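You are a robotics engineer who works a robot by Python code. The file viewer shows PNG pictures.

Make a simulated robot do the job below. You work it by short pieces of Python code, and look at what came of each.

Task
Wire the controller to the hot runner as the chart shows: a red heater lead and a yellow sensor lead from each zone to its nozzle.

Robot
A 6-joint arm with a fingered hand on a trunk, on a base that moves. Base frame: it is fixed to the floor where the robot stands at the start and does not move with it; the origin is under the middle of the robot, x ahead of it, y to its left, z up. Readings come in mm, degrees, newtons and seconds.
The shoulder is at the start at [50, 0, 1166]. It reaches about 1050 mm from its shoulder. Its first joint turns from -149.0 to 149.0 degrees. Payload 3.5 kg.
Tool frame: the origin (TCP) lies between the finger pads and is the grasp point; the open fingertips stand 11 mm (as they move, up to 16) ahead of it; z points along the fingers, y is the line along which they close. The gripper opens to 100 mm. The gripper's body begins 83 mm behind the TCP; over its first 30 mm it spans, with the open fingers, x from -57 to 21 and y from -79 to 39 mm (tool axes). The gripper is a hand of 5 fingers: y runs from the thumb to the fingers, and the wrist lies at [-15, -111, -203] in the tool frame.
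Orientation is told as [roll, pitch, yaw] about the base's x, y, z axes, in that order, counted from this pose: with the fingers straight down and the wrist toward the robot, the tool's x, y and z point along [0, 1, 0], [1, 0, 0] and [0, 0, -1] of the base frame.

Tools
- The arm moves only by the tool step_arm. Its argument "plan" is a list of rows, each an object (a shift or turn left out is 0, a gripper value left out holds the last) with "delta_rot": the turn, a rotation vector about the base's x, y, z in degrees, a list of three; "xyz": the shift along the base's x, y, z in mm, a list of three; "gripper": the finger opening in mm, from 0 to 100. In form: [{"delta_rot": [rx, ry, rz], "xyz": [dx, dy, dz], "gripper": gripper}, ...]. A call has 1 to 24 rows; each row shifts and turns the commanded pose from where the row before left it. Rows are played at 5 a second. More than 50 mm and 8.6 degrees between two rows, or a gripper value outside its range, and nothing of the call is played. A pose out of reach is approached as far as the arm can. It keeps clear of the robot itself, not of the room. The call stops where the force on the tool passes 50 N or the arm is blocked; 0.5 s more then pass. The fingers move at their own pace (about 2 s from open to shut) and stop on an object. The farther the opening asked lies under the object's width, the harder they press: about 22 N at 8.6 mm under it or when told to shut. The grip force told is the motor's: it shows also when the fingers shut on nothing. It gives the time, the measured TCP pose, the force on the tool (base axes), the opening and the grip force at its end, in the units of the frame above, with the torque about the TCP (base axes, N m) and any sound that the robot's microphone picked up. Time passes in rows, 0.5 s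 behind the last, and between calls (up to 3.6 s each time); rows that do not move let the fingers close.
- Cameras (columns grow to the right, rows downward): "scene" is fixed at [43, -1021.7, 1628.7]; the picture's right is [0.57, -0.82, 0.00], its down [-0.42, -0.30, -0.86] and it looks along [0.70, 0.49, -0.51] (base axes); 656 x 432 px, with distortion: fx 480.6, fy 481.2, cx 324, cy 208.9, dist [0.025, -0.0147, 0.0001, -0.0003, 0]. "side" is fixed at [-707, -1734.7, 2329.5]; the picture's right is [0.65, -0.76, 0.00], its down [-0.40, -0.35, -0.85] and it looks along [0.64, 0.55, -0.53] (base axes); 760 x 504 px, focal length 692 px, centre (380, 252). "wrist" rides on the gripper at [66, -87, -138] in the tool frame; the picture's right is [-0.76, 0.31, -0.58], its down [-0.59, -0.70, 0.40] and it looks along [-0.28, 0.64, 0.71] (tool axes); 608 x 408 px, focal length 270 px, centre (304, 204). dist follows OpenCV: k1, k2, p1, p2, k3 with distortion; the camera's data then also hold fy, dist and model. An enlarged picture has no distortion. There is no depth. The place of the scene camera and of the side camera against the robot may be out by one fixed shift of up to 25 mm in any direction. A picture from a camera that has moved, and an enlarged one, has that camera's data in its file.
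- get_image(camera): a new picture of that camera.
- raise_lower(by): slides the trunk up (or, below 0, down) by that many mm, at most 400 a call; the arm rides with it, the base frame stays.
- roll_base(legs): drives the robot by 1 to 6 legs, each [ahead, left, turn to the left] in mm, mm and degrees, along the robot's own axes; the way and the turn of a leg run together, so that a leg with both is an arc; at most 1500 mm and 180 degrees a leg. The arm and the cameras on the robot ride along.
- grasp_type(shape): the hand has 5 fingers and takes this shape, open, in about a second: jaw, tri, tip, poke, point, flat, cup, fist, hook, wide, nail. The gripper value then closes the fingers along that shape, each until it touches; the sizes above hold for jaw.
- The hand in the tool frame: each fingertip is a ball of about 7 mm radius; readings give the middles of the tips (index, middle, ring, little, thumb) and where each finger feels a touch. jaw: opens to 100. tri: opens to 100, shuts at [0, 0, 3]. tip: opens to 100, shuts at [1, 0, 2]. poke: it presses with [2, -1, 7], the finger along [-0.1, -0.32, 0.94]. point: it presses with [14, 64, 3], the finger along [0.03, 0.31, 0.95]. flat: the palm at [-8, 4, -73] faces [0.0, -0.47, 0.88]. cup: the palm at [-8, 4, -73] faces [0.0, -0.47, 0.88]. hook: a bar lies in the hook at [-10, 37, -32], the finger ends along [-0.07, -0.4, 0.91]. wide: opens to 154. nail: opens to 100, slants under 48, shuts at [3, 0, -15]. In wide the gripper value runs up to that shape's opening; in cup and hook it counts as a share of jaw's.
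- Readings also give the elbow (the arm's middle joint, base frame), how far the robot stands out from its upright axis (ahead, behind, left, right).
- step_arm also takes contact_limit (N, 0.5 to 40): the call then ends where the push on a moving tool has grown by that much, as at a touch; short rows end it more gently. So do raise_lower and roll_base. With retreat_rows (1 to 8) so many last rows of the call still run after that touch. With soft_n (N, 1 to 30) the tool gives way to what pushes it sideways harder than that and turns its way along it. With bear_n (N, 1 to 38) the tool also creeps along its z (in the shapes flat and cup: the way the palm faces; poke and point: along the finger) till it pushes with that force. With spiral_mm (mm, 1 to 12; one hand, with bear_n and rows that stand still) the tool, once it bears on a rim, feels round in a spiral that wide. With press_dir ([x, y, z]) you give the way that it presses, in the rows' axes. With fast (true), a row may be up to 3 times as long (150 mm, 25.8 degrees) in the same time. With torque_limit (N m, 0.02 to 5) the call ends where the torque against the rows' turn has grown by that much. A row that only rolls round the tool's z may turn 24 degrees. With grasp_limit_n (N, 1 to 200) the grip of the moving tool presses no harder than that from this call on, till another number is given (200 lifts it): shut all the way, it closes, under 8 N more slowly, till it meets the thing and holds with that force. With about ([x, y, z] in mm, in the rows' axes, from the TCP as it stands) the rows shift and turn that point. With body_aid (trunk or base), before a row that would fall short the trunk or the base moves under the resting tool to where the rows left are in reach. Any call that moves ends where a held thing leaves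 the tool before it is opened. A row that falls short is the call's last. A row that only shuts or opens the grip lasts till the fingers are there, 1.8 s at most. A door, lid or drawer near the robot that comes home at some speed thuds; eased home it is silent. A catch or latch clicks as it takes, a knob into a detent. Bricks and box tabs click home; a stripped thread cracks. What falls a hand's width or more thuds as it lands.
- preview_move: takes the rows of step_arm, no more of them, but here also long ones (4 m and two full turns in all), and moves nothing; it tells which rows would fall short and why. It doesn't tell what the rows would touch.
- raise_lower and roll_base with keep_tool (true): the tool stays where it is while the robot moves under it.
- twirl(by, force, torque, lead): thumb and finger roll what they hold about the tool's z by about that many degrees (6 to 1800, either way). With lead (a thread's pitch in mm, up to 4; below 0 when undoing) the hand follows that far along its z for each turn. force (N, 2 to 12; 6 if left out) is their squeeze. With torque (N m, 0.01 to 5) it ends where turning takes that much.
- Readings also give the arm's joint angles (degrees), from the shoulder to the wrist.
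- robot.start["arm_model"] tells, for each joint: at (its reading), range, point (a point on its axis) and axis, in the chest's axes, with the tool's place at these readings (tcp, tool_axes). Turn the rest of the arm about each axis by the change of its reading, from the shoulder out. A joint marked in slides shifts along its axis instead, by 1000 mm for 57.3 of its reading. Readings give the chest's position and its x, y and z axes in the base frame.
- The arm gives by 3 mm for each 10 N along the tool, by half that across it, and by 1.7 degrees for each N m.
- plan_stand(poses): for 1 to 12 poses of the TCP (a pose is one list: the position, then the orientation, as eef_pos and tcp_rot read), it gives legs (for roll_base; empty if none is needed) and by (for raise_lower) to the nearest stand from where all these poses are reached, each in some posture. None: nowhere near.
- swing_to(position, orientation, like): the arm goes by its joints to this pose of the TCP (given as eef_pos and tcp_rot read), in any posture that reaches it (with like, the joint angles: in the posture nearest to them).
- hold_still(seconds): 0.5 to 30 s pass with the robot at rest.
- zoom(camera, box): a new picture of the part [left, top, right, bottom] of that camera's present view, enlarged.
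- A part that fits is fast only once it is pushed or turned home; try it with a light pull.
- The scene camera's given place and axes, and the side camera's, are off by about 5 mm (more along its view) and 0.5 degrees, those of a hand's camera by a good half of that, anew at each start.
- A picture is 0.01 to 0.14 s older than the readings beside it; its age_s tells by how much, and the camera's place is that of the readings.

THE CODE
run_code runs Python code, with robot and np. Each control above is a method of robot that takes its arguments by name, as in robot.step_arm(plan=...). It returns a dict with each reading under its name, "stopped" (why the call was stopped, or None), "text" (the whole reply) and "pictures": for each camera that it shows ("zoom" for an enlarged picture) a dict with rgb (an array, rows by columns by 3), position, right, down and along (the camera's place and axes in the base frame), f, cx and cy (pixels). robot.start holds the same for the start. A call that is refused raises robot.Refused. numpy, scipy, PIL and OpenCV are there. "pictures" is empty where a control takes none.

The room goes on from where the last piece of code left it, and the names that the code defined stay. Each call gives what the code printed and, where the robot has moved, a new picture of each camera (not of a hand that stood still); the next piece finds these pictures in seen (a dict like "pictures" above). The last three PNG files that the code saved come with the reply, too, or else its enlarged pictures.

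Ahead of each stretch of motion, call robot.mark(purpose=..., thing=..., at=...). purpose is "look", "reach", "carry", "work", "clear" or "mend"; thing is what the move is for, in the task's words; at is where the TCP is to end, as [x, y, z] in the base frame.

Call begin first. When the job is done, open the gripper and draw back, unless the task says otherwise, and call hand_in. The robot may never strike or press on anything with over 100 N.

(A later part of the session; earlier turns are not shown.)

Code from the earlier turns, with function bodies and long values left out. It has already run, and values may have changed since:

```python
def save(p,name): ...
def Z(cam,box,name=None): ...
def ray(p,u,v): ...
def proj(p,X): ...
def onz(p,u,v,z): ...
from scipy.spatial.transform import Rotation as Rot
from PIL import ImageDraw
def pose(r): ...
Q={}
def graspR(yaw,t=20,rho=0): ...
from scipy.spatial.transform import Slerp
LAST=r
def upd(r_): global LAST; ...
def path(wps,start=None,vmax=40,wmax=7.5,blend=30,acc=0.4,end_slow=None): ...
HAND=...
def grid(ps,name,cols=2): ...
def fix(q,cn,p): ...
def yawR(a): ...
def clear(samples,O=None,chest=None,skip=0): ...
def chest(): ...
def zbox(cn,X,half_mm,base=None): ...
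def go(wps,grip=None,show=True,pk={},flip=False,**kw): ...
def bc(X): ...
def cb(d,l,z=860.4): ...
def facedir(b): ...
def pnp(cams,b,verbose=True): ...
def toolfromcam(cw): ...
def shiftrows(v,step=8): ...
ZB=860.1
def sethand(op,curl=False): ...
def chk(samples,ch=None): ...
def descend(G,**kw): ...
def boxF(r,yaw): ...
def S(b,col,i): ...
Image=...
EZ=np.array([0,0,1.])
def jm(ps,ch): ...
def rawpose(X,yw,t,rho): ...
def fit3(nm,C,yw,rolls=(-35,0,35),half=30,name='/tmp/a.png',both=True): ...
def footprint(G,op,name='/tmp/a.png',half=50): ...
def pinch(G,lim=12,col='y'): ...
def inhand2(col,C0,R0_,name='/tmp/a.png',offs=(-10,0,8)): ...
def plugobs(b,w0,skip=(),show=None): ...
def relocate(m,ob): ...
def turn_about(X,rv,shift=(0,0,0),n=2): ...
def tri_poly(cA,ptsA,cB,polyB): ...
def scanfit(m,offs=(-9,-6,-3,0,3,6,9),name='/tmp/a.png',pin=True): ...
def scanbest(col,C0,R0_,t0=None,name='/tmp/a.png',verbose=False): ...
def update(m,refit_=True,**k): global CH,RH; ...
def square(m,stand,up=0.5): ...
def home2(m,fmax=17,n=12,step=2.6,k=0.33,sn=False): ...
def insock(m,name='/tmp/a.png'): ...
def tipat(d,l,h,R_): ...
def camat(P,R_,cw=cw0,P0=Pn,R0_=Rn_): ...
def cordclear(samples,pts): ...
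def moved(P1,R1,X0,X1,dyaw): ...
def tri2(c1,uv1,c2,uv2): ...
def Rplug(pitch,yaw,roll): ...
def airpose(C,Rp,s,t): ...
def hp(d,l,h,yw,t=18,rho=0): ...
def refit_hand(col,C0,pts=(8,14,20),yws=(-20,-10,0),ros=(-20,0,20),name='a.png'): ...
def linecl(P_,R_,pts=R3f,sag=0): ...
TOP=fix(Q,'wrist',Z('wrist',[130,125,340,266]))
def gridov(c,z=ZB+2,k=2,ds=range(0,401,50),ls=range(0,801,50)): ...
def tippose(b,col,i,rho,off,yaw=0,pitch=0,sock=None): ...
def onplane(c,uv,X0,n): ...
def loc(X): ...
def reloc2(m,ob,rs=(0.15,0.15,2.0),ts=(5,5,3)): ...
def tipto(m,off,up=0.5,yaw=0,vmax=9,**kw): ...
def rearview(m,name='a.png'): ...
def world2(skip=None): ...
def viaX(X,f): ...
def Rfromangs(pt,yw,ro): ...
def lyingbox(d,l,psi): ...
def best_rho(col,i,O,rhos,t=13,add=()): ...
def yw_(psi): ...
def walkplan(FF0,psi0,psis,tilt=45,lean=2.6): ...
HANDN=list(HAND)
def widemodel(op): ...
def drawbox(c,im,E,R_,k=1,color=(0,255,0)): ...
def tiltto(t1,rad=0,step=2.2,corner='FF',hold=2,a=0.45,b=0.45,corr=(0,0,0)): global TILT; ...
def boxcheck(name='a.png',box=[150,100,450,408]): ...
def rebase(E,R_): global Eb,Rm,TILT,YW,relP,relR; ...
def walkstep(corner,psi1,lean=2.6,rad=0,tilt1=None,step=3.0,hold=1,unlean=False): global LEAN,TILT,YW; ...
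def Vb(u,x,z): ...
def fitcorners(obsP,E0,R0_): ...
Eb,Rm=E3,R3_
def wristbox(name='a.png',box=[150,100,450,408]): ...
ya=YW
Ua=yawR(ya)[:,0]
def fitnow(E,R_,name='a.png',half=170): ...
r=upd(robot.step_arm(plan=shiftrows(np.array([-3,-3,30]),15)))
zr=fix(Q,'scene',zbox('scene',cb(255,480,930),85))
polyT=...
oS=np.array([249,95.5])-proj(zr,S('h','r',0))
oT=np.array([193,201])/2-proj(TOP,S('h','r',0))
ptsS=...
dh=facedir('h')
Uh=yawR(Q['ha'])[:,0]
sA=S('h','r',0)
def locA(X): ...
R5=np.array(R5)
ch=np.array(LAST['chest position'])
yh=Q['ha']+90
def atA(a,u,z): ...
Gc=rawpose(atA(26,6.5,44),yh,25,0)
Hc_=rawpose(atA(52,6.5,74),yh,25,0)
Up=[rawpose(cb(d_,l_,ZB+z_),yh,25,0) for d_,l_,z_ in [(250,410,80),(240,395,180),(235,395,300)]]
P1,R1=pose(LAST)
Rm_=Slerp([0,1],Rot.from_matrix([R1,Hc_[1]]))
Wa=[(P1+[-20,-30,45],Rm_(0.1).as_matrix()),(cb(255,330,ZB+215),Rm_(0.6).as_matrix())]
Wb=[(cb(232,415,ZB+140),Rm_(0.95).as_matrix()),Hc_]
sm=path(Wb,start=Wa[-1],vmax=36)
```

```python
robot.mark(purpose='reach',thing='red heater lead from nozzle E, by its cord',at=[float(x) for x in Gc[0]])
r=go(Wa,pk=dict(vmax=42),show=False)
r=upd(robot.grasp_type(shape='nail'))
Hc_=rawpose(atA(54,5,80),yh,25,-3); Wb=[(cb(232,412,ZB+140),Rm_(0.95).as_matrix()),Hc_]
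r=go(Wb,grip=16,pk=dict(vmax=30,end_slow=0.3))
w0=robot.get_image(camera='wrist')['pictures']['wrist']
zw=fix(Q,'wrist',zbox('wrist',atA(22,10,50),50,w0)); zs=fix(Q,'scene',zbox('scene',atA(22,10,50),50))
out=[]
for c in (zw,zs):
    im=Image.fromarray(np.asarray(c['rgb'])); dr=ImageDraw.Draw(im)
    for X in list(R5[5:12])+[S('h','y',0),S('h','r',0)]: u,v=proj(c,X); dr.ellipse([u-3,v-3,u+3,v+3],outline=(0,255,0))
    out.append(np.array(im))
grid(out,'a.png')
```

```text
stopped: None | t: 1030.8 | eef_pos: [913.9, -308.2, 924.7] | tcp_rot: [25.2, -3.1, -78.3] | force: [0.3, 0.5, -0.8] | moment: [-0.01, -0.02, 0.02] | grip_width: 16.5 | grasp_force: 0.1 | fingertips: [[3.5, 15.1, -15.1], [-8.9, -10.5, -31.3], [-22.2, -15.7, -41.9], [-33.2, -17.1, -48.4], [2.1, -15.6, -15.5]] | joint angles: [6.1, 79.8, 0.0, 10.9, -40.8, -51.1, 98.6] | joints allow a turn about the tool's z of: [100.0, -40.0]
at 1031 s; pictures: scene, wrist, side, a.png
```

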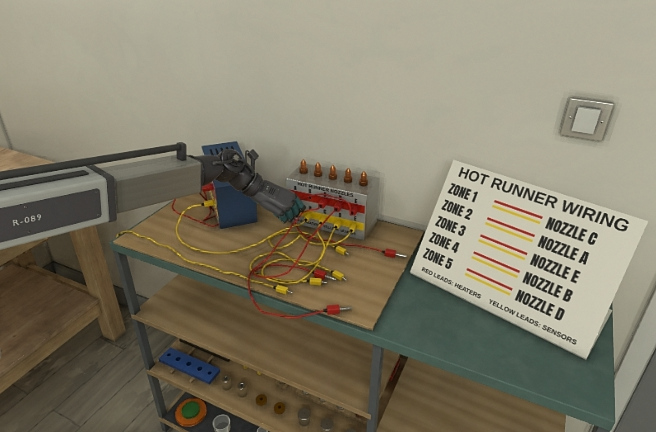

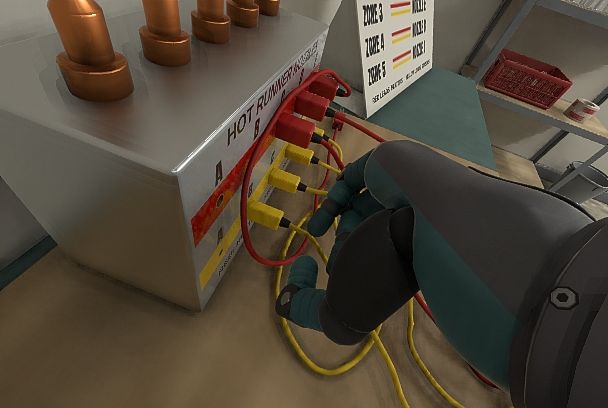

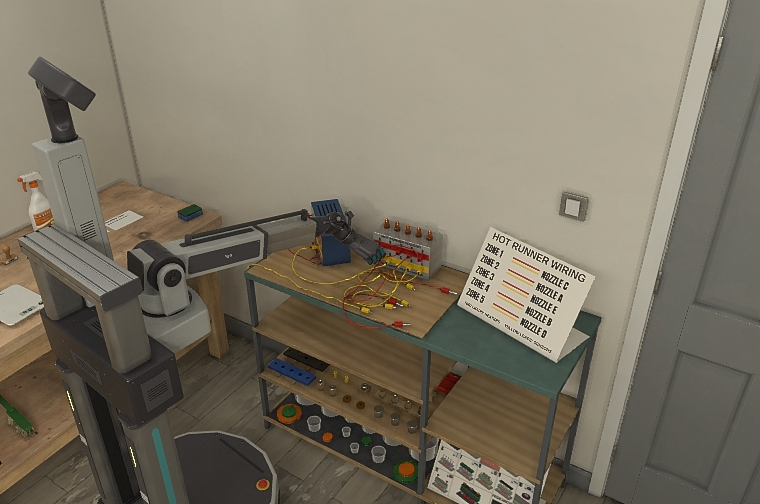

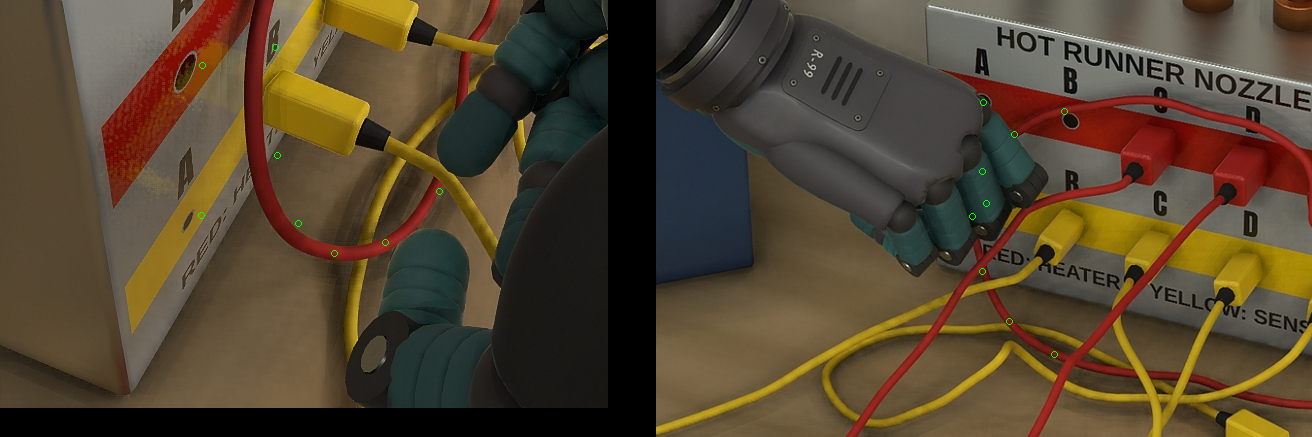

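```python
cams={k:fix(Q,'wrist',zbox('wrist',S('h',*k),12,w0)) for k in [('r',0),('y',0)]}
Tf,obs=pnp(cams,'h'); shf=(Tf(S('h','r',0))-S('h','r',0)+Tf(S('h','y',0))-S('h','y',0))/2; print(shf,shf@dh,shf@Uh)
zr2=dict(zr); zr2['position']=zr['position']+shf
polyW=[(262,0),(255,60),(254,120),(260,180),(280,222),(310,247),(345,255),(385,248),(415,225),(440,185)]
res=tri_poly(zr2,np.array([(280,128),(248,165),(239,190),(238,210),(240,235),(248,265),(275,315)])-oS,zw,polyW)
for e,X in res: print(round(e,1),locA(X-shf),X.round(1))
```

```text
shift [2.14, 2.46, -1.43, -0.04, 0.05, 0.0] {('r', 0): (0.59, [0.3, -0.0]), ('y', 0): (0.61, [-0.3, 0.0])}
[ 2.   2.4 -1.4] 2.45843836236514 -1.9000526630651497
0.0 [ 6. 19. 89.] [ 961.2 -308.4  947.9]
0.0 [14.  6. 71.] [ 950.5 -297.2  929.3]
0.0 [20.  3. 59.] [ 944.7 -296.   918.2]
0.0 [24.  4. 51.] [ 941.1 -297.9  909.7]
0.0 [53. 20. 58.] [ 915.9 -319.3  916.8]
0.0 [35. 15. 30.] [ 931.5 -310.6  888.9]
0.0 [38. 29.  8.] [ 931.9 -325.4  866.4]
at 1031 s; pictures: 2473_zoom.png, 2474_zoom.png
```

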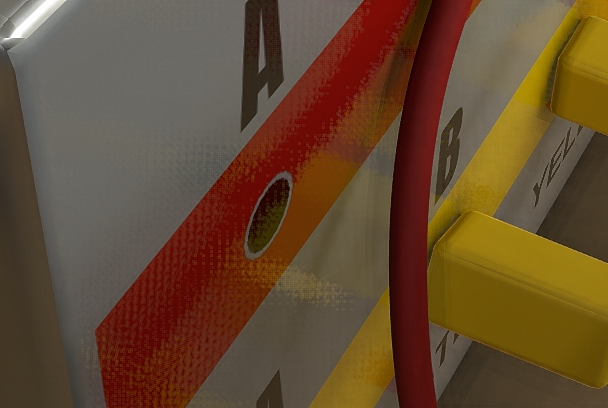

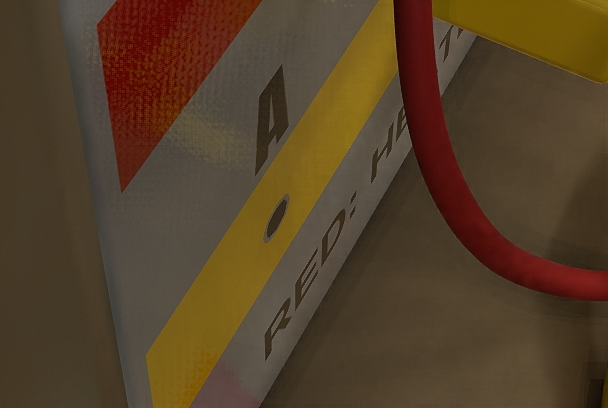

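```python
Xc=np.array([940.0,-298.6,907.5]); Rg=graspR(yh,25,-3); Gc=(Xc-Rg@np.array([3.5,-0.5,-16.8]),Rg); sethand(16); print(clear([Gc],world2()))
descend(Gc)
cw=fix(Q,'wrist',Z('wrist',[250,190,370,271])); Pc,Rc=toolfromcam(cw); print('cord in tool',Rc.T@(Xc-Pc)); im=Image.fromarray(np.asarray(cw['rgb'])); dr=ImageDraw.Draw(im)
for X,c_ in ((Xc,(0,255,0)),(Pc+Rc@[3.5,-1,-16.5],(255,0,255))): u,v=proj(cw,X); dr.ellipse([u-4,v-4,u+4,v+4],outline=c_)
im.save('a.png')
```

```text
{'c': (19.0, 0, 15), 'h': (13.8, 0, 3), 'board': (37.6, 0, 0), 'hr2': (37.3, 0, 4), 'hy1': (7.0, 0, 3), 'hy1b': (9.7, 0, 6)}
down [943.3, -299.1, 889.8] [-0.1, -0.5, 0.2] None None
cord in tool [  3.2  -0.7 -16.9]
at 1033 s; pictures: scene, wrist, side, a.png
```

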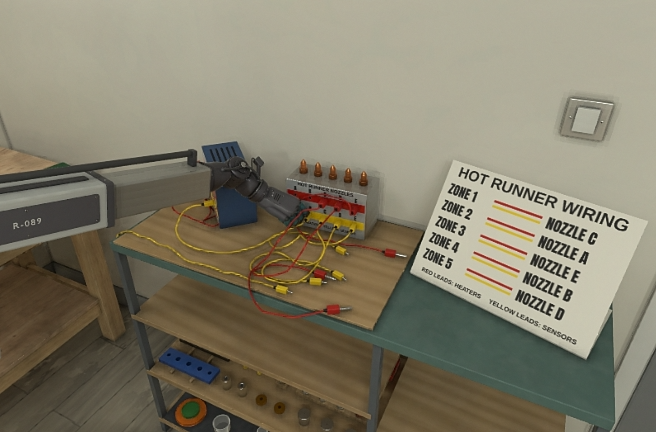

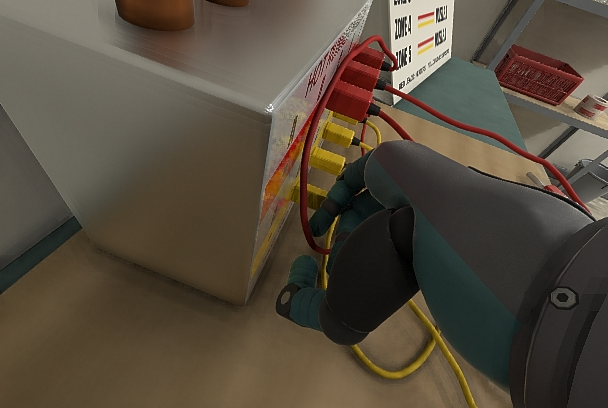

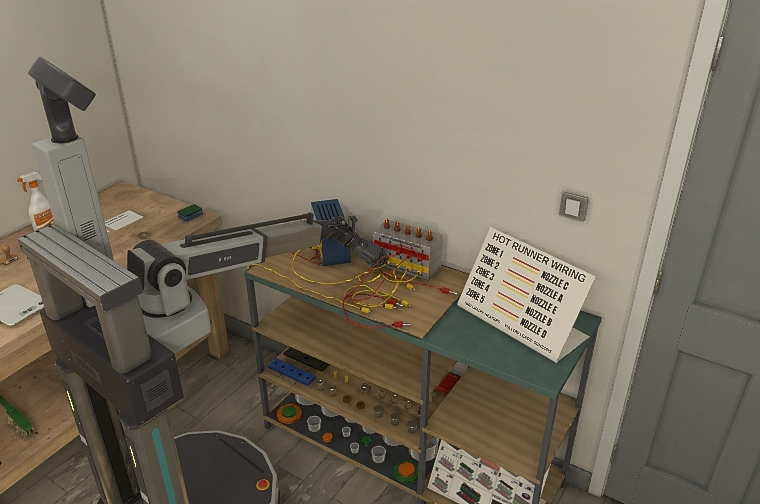

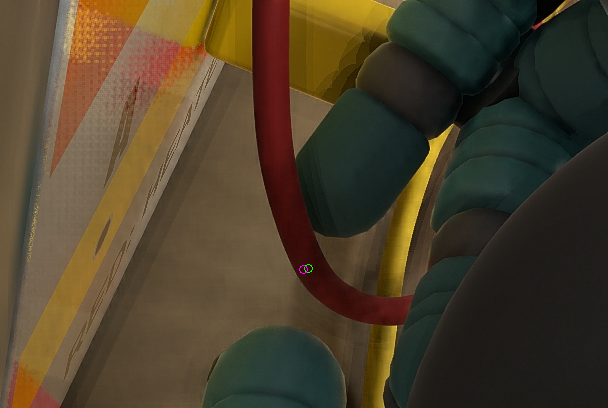

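```python
r=upd(robot.step_arm(plan=[{'gripper':0}],grasp_limit_n=14)); print(r['grip_width'],r['grasp_force'],r.get('touch'),r['fingertips'][0],r['fingertips'][4])
Rg=pose(LAST)[1]
def cordat(d_,l_,z_,R_=None):
    R_=Rg if R_ is None else R_; return cb(d_,l_,ZB+z_)-R_@np.array([3.5,-2,-16.5]),R_
W=[cordat(262,408,62),cordat(255,385,110),cordat(252,378,170)]
sm=path(W,vmax=16,blend=15); sethand(4,True); print(len(sm),chk(sm),clear(sm,world2()))
robot.mark(purpose='carry',thing='red heater lead from nozzle E: draw it out from under the other leads',at=[float(x) for x in cordat(245,400,300)[0]])
```

```text
0.1 10.4 None [4.5, 6.4, -15.5] [2.1, -8.9, -13.4]
11 [] {'c': (19.3, 7, 1), 'h': (16.6, 0, 3), 'hy1': (16.7, 0, 3), 'hy1b': (15.2, 0, 6)}
at 1034 s; pictures: scene, wrist, side
```

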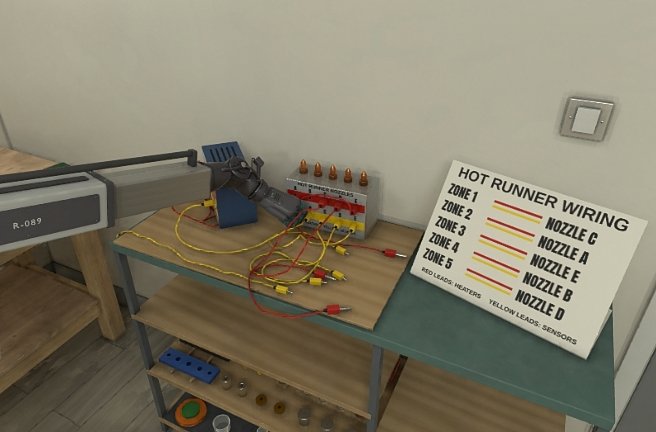

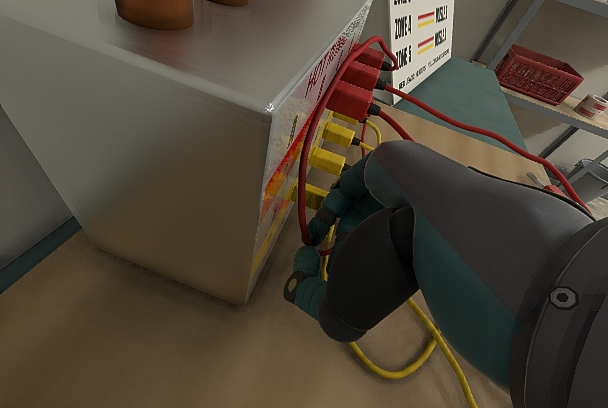

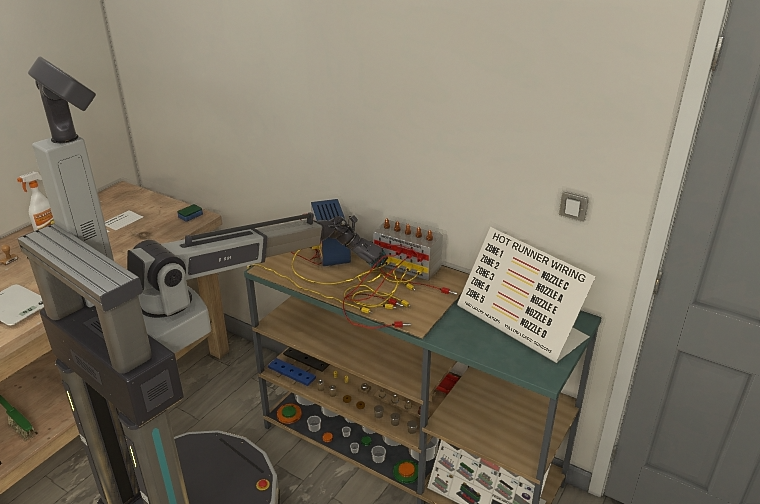

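```python
W=[cordat(262,408,62),cordat(255,388,110),cordat(252,385,170),cordat(252,408,222)]
r=go(W,pk=dict(vmax=16,blend=15))
zs=fix(Q,'scene',zbox('scene',cb(250,520,950),170)); save(zs,'s.png')
```

```text
stopped: None | t: 1037.2 | eef_pos: [924.2, -290.7, 1066.1] | tcp_rot: [25.0, -3.1, -78.2] | force: [0.3, -0.5, -0.3] | moment: [0.01, 0.01, -0.03] | grip_width: 0.1 | grasp_force: 14.1 | fingertips: [[5.0, 3.8, -17.6], [-8.2, -14.5, -48.3], [-23.8, -20.3, -55.1], [-32.1, -18.0, -63.3], [3.1, -8.1, -15.7]] | joint angles: [4.6, 92.0, 0.0, 10.8, -36.4, -61.7, 90.9] | joints allow a turn about the tool's z of: [90.0, -210.0]
at 1037 s; pictures: scene, wrist, side, s.png
```

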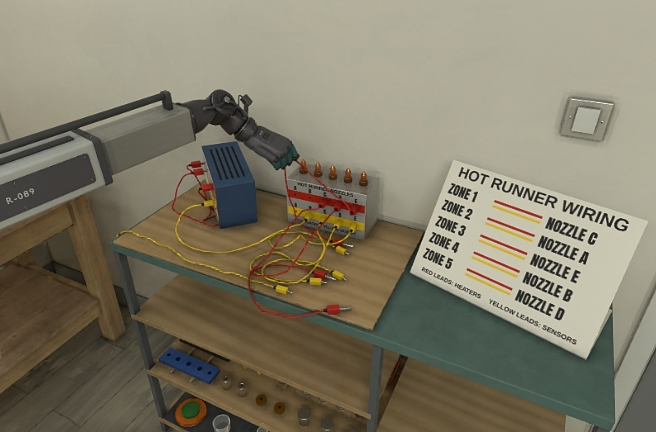

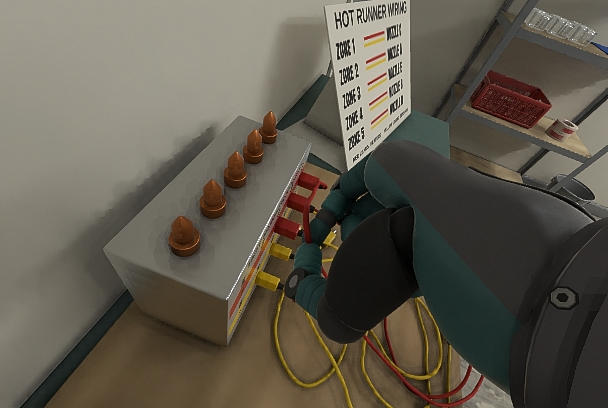

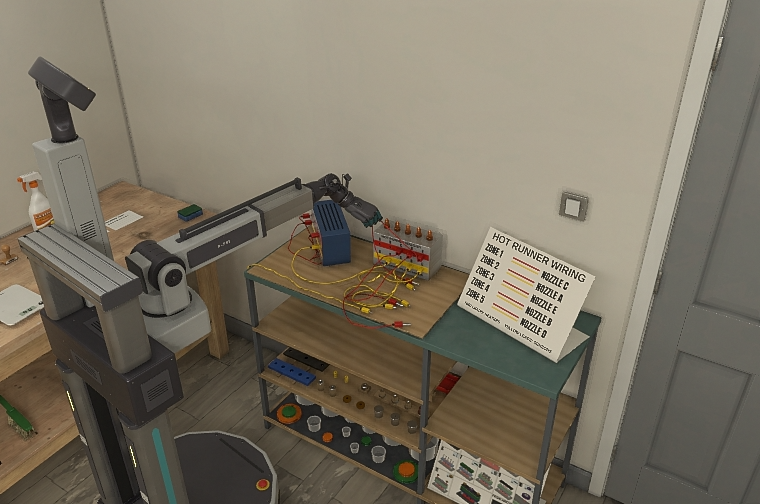

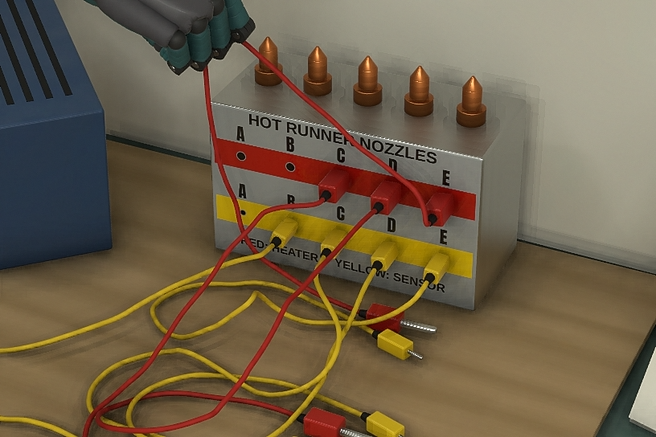

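```python
Rg2=graspR(yh,22,8)
W=[cordat(250,385,165),cordat(240,380,95,Rg2),cordat(232,384,35,Rg2)]
sm=path(W,vmax=26,blend=15); print(len(sm),chk(sm),clear(sm,world2()))
r=go(W,pk=dict(vmax=26,blend=15))
zs=fix(Q,'scene',zbox('scene',cb(230,450,900),130)); save(zs,'s.png')
```

```text
10 [] {'c': (22.8, 4, 1), 'h': (34.7, 3, 3), 'board': (24.9, 9, 3)}
stopped: None | t: 1040.4 | eef_pos: [898.5, -265.3, 880.4] | tcp_rot: [22.0, 8.1, -78.6] | force: [1.1, -0.2, 0.2] | moment: [-0.02, 0.01, -0.02] | grip_width: 0.1 | grasp_force: 13.7 | fingertips: [[5.0, 3.8, -17.6], [-8.2, -14.5, -48.3], [-23.8, -20.3, -55.1], [-32.1, -18.0, -63.3], [3.1, -8.1, -15.7]] | joint angles: [5.2, 78.2, 0.0, 11.2, -28.6, -54.5, 94.5] | joints allow a turn about the tool's z of: [90.0, -50.0]
at 1040 s; pictures: scene, wrist, side, s.png
```

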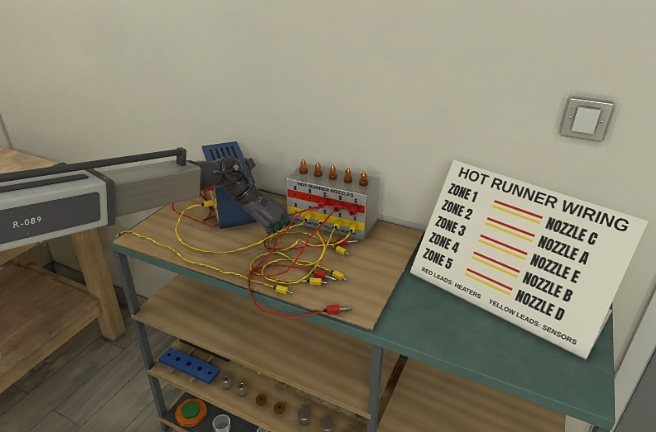

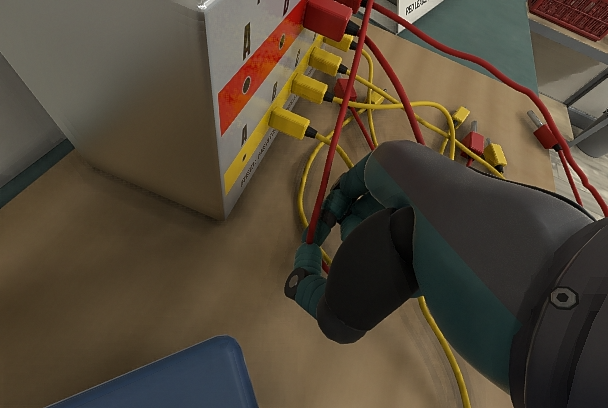

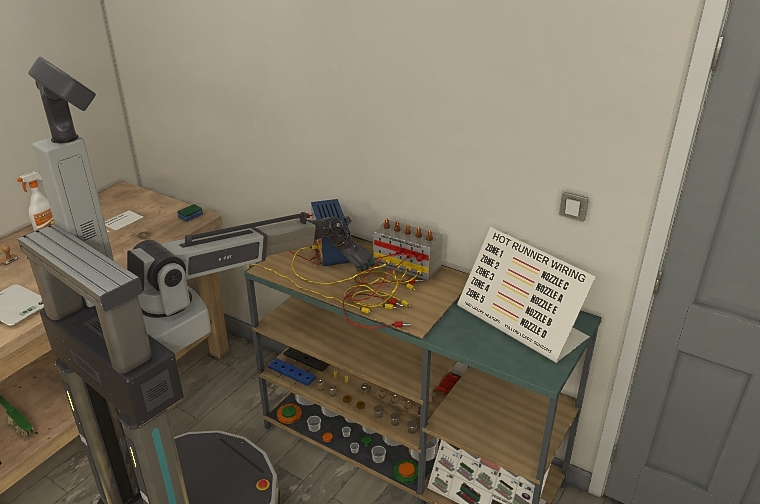

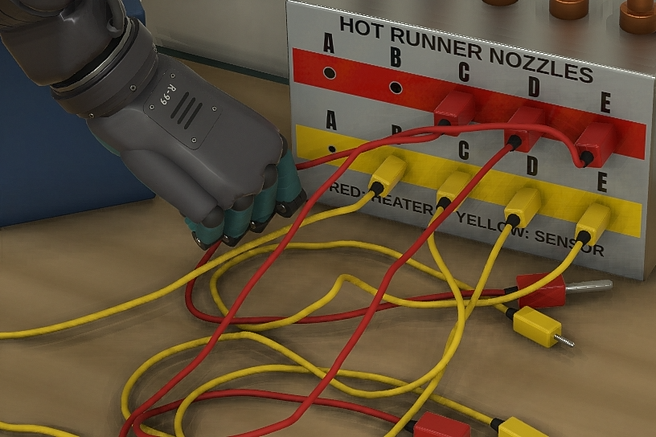

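```python
W=[cordat(250,385,100,Rg2),cordat(268,390,175,Rg2),cordat(285,402,205,Rg2),cordat(315,402,185,Rg2),cordat(320,402,158,Rg2)]
sm=path(W,vmax=26,blend=14,end_slow=0.3); print(len(sm),chk(sm),clear(sm,world2()))
r=go(W,pk=dict(vmax=26,blend=14,end_slow=0.3))
zs=fix(Q,'scene',zbox('scene',cb(270,470,940),140)); save(zs,'s.png')
```

```text
12 [] {'c': (26.4, 3, 1), 'h': (3.8, 11, 3), 'nozzles': (5.5, 11, 3), 'board': (36.2, 0, 3)}
stopped: None | t: 1043.4 | eef_pos: [989.4, -269.9, 1000.3] | tcp_rot: [21.8, 7.9, -78.1] | force: [0.8, 0.9, -0.3] | moment: [0.03, 0.02, -0.01] | grip_width: 0.1 | grasp_force: 14.1 | fingertips: [[5.0, 3.8, -17.6], [-8.2, -14.5, -48.3], [-23.8, -20.3, -55.1], [-32.1, -18.0, -63.3], [3.1, -8.1, -15.7]] | joint angles: [5.0, 88.7, 0.0, 15.5, -25.6, -63.8, 88.6] | joints allow a turn about the tool's z of: [30.0, -150.0]
at 1043 s; pictures: scene, wrist, side, s.png
```

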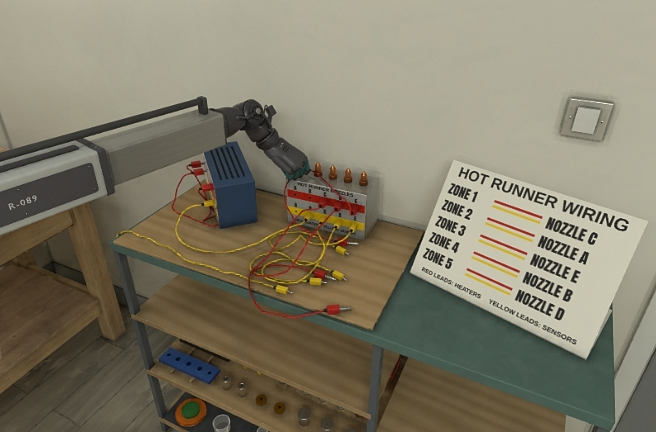

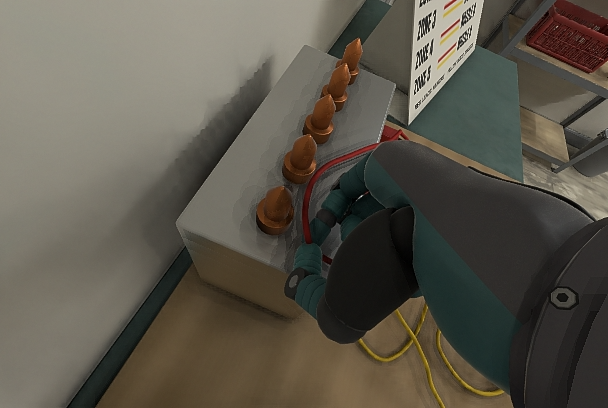

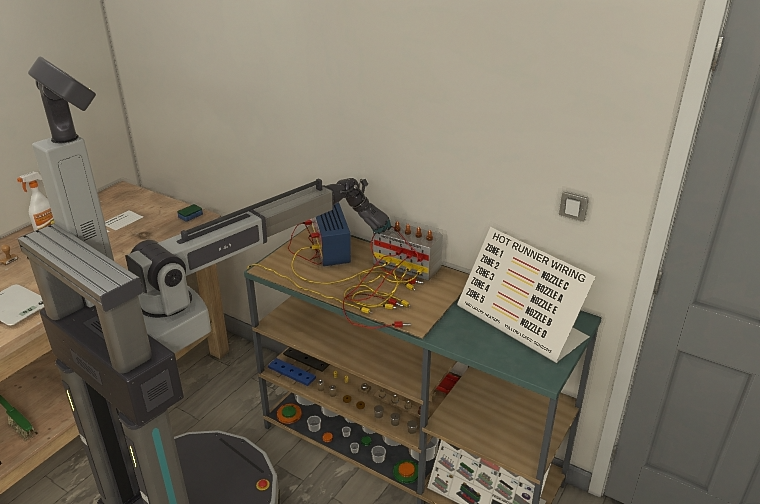

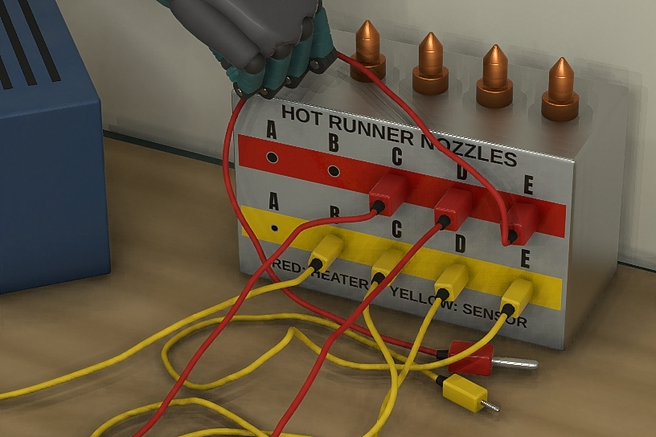

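```python
r=upd(robot.step_arm(plan=[{'gripper':16}])); sethand(16)
Rg=graspR(yh,25,-3)
W=[cordat(312,400,185,Rg2),cordat(245,405,175,Rg2),cordat(212,418,110,Rg)]
sm=path(W,vmax=30,blend=14,end_slow=0.3); print(len(sm),chk(sm),clear(sm,world2()))
robot.mark(purpose='reach',thing='red heater lead from nozzle E, second pinch on its cord',at=[float(x) for x in cordat(255,430,55)[0]])
r=go(W,pk=dict(vmax=30,blend=14,end_slow=0.3))
zs=fix(Q,'scene',zbox('scene',cb(270,470,940),140)); save(zs,'s.png')
```

```text
8 [] {'h': (12.8, 0, 3), 'nozzles': (8.3, 0, 3)}
stopped: None | t: 1046.7 | eef_pos: [886.7, -305.7, 953.7] | tcp_rot: [25.3, -3.0, -78.5] | force: [-0.3, 0.2, -0.4] | moment: [-0.04, 0.0, -0.01] | grip_width: 16.4 | grasp_force: 0.0 | fingertips: [[2.7, 15.5, -14.7], [-9.3, -11.8, -32.8], [-24.6, -16.9, -39.8], [-33.0, -16.5, -49.4], [2.0, -16.0, -15.7]] | joint angles: [6.1, 81.9, 0.0, 9.0, -39.7, -52.6, 97.1] | joints allow a turn about the tool's z of: [100.0, -40.0]
at 1047 s; pictures: scene, wrist, side, s.png
```

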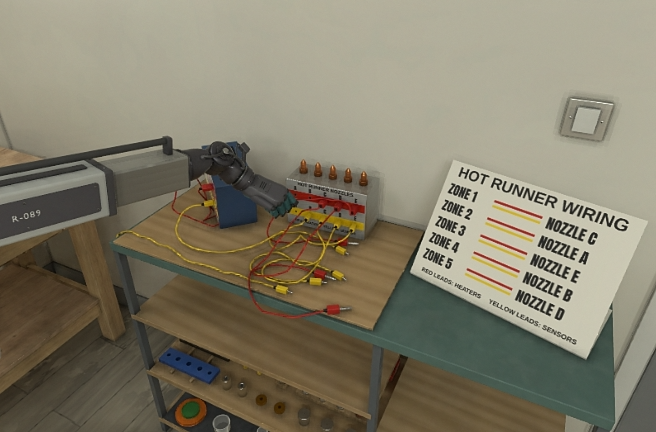

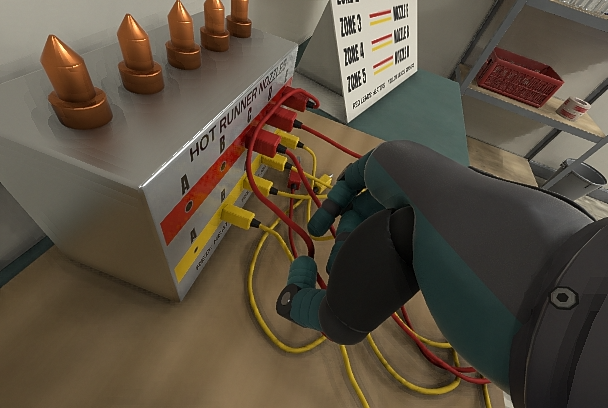

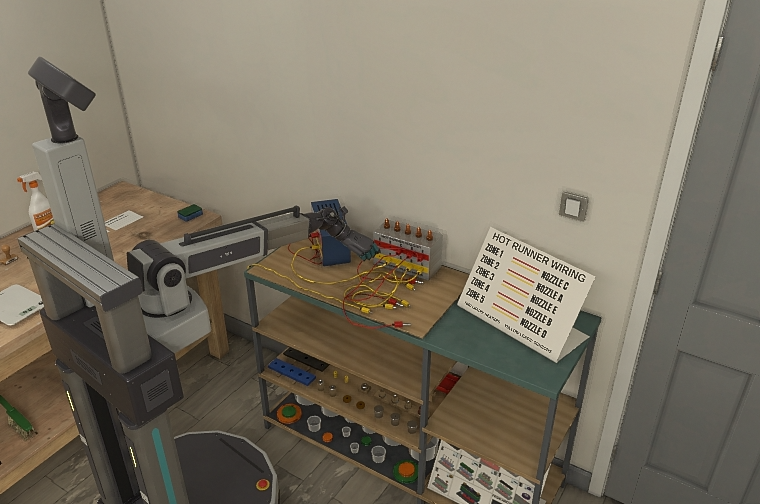

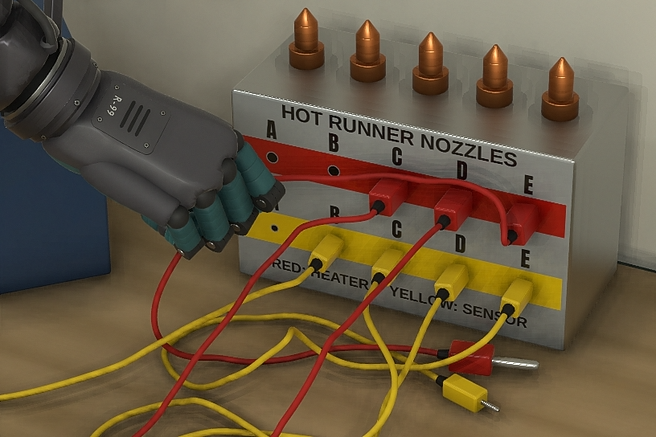

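```python
zw=fix(Q,'wrist',Z('wrist',[235,170,385,290])); zd=fix(Q,'side',zbox('side',cb(220,440,920),60)); zs2=fix(Q,'scene',zbox('scene',cb(210,440,910),70))
save(zw,'a.png'); save(zd,'b.png'); save(zs2,'c.png')
```

```text
at 1047 s; pictures: a.png, b.png, c.png
```

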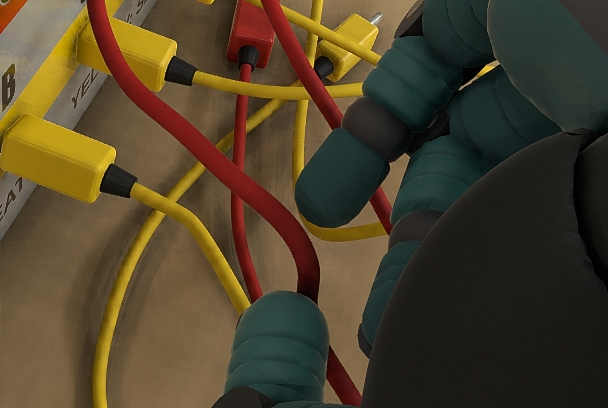

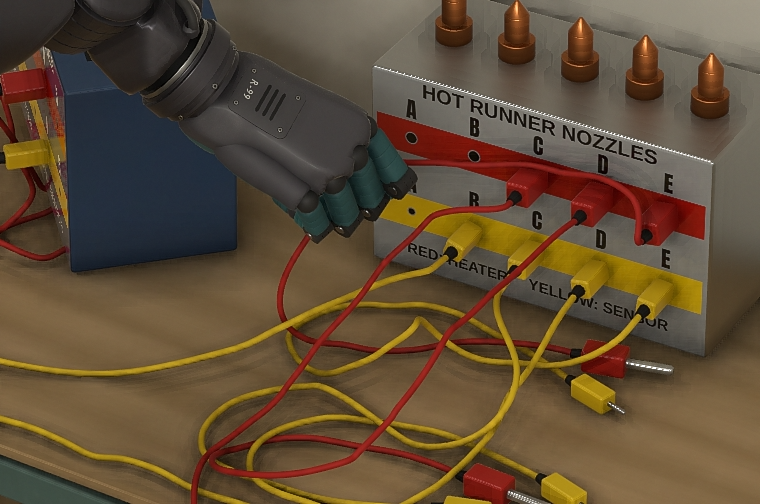

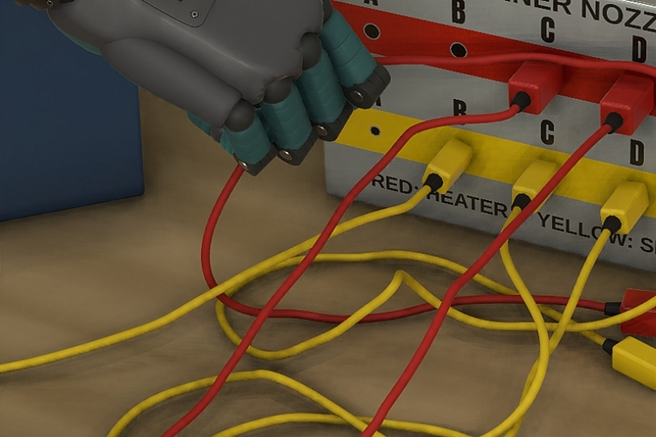

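```python
polyS=[(243,165),(222,200),(208,240),(206,270),(220,297),(250,311),(300,319),(350,320),(420,310),(480,298)]
for e,X in tri_poly(zw,[(130,85),(200,145),(260,200),(305,260),(312,295),(335,370),(355,400)],zs2,[(560,60),(450,58),(385,58)]+polyS): print(round(e,1),bc(X).round(),round(X[2]-ZB))
for uv in polyS[1:7]: print(uv,[(z_,bc(onz(zs2,*uv,ZB+z_)).round().tolist()) for z_ in (4,15,30,45)])
for e,X in tri_poly(zw,[(240,100),(238,180),(245,255),(255,295)],zs2,[(610,310),(550,300),(480,298),(420,310),(350,320),(300,319),(250,311)]): print('low',round(e,1),bc(X).round(),round(X[2]-ZB))
```

```text
0.1 [259. 442.] 107
0.1 [241. 437.] 104
0.0 [234. 503.] 10
0.0 [213. 428.] 97
0.1 [207. 477.] 11
0.1 [193. 458.] 10
0.0 [185. 451.] 13
(222, 200) [(4, [260.0, 349.0]), (15, [246.0, 359.0]), (30, [227.0, 372.0]), (45, [208.0, 385.0])]
(208, 240) [(4, [228.0, 362.0]), (15, [214.0, 371.0]), (30, [195.0, 384.0]), (45, [177.0, 397.0])]
(206, 270) [(4, [206.0, 374.0]), (15, [192.0, 384.0]), (30, [174.0, 396.0]), (45, [156.0, 409.0])]
(220, 297) [(4, [190.0, 392.0]), (15, [177.0, 401.0]), (30, [159.0, 413.0]), (45, [141.0, 425.0])]
(250, 311) [(4, [187.0, 410.0]), (15, [174.0, 419.0]), (30, [156.0, 431.0]), (45, [138.0, 443.0])]
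(300, 319) [(4, [191.0, 434.0]), (15, [178.0, 442.0]), (30, [160.0, 454.0]), (45, [143.0, 465.0])]
low 0.0 [257. 544.] 5
low 0.1 [244. 510.] 6
low 0.0 [231. 486.] 3
low 0.1 [223. 475.] 2
at 1047 s; pictures: none, as the robot has not moved
```

```python
import inspect
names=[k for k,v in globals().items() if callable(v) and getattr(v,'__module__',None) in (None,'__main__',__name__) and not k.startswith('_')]
print(names)
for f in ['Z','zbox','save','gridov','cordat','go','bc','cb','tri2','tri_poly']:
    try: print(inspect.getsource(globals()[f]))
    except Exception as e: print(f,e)
```

```text
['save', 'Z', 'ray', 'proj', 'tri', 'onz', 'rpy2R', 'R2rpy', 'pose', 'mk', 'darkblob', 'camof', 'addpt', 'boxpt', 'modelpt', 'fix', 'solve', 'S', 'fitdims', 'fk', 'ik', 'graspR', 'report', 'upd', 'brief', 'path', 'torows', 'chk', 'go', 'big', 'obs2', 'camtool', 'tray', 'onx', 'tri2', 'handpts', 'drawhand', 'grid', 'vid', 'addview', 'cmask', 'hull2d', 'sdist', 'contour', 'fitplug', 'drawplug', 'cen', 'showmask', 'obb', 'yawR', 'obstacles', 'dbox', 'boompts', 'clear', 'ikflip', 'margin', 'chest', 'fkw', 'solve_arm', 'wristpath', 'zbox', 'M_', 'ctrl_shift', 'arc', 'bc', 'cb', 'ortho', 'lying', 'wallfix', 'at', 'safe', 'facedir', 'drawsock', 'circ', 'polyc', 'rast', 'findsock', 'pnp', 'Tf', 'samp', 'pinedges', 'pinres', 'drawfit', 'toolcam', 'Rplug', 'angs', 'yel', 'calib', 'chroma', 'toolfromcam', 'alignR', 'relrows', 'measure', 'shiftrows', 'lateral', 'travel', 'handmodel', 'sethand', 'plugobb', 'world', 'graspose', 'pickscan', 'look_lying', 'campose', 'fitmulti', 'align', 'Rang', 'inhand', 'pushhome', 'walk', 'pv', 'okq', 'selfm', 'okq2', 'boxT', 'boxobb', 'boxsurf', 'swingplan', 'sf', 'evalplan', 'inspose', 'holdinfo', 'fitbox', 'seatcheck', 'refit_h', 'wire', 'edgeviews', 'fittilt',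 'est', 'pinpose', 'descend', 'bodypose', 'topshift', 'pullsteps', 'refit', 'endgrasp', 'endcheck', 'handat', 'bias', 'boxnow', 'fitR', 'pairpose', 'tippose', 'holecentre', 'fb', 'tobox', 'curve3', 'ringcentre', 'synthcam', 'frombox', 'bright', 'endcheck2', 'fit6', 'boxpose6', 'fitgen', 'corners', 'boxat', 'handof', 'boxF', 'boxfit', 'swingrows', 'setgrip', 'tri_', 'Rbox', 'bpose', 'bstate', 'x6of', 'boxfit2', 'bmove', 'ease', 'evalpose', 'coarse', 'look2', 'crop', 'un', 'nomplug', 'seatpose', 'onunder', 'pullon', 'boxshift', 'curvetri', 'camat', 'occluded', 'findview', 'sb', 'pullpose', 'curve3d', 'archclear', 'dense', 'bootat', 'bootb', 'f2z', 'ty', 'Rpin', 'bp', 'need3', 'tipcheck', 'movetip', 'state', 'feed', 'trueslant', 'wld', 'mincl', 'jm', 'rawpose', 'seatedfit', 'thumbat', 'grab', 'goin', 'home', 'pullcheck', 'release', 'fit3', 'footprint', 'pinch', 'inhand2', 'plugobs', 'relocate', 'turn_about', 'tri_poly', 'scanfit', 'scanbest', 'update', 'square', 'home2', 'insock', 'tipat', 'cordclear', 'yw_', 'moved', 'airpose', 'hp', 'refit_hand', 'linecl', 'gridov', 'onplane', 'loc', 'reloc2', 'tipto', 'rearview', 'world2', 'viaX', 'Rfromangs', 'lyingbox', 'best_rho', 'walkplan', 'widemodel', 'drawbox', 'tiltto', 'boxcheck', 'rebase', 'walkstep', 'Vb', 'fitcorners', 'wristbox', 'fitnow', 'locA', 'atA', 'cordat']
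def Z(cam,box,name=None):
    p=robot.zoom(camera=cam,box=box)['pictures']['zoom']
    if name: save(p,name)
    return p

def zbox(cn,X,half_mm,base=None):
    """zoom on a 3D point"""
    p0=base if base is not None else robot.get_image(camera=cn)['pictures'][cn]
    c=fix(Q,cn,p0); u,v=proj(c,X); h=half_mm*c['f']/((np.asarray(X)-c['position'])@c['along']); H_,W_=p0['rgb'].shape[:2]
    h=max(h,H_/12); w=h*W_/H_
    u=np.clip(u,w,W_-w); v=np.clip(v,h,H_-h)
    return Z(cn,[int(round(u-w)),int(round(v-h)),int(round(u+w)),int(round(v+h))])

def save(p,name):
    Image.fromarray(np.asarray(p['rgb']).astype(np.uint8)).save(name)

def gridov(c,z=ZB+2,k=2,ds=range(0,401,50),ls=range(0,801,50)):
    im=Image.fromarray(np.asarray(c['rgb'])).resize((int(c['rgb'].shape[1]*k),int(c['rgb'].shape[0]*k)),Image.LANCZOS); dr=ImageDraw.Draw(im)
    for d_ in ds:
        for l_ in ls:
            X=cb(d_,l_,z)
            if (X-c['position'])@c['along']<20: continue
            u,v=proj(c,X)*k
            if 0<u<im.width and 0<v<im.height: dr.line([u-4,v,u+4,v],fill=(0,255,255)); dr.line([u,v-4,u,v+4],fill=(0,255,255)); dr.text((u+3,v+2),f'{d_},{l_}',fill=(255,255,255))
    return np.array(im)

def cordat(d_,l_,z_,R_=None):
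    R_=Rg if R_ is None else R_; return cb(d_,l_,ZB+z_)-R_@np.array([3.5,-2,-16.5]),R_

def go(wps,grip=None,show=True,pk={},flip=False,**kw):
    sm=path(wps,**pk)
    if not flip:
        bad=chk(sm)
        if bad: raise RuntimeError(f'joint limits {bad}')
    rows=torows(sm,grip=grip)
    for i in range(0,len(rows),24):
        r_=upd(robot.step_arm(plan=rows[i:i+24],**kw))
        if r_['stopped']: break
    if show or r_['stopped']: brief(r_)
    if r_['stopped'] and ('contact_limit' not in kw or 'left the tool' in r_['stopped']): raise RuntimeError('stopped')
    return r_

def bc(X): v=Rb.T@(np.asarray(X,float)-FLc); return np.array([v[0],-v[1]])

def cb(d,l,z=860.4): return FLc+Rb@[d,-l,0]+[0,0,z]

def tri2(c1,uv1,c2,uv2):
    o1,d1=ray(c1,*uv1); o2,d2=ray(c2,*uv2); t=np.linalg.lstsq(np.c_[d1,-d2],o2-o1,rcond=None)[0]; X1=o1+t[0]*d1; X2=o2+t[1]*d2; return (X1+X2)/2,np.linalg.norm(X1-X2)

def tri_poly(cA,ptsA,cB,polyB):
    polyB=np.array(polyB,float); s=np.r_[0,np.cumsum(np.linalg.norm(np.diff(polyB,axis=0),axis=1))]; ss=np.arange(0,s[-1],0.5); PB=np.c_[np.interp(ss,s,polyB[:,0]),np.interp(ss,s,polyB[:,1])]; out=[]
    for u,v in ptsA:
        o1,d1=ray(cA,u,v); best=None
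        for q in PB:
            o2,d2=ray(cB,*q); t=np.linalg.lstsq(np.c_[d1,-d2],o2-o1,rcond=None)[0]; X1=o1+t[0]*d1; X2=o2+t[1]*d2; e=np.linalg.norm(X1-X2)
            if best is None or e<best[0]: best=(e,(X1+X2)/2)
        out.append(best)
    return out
at 1047 s; pictures: none, as the robot has not moved
```

```python
ps=robot.get_image(camera='scene')['pictures']['scene']
pz=zbox('scene',cb(170,450,ZB+20),270,base=ps)
cz=fix(Q,'scene',pz)
Image.fromarray(gridov(cz,k=2)).save('a.png')
pw=robot.get_image(camera='wrist')['pictures']['wrist']
cw=fix(Q,'wrist',pw)
Image.fromarray(gridov(cw,k=2)).save('b.png')
pd=robot.get_image(camera='side')['pictures']['side']
pz2=zbox('side',cb(200,380,ZB+20),380,base=pd)
Image.fromarray(np.asarray(pz2['rgb'])).resize((1368,907),Image.LANCZOS).save('c.png')
print(pose(), chest())
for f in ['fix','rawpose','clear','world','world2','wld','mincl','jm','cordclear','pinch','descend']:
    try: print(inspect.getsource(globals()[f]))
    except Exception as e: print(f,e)
```

```text
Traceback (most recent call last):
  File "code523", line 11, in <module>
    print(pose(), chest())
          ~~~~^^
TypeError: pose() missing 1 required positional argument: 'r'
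at 1047 s; pictures: a.png, b.png, c.png
```

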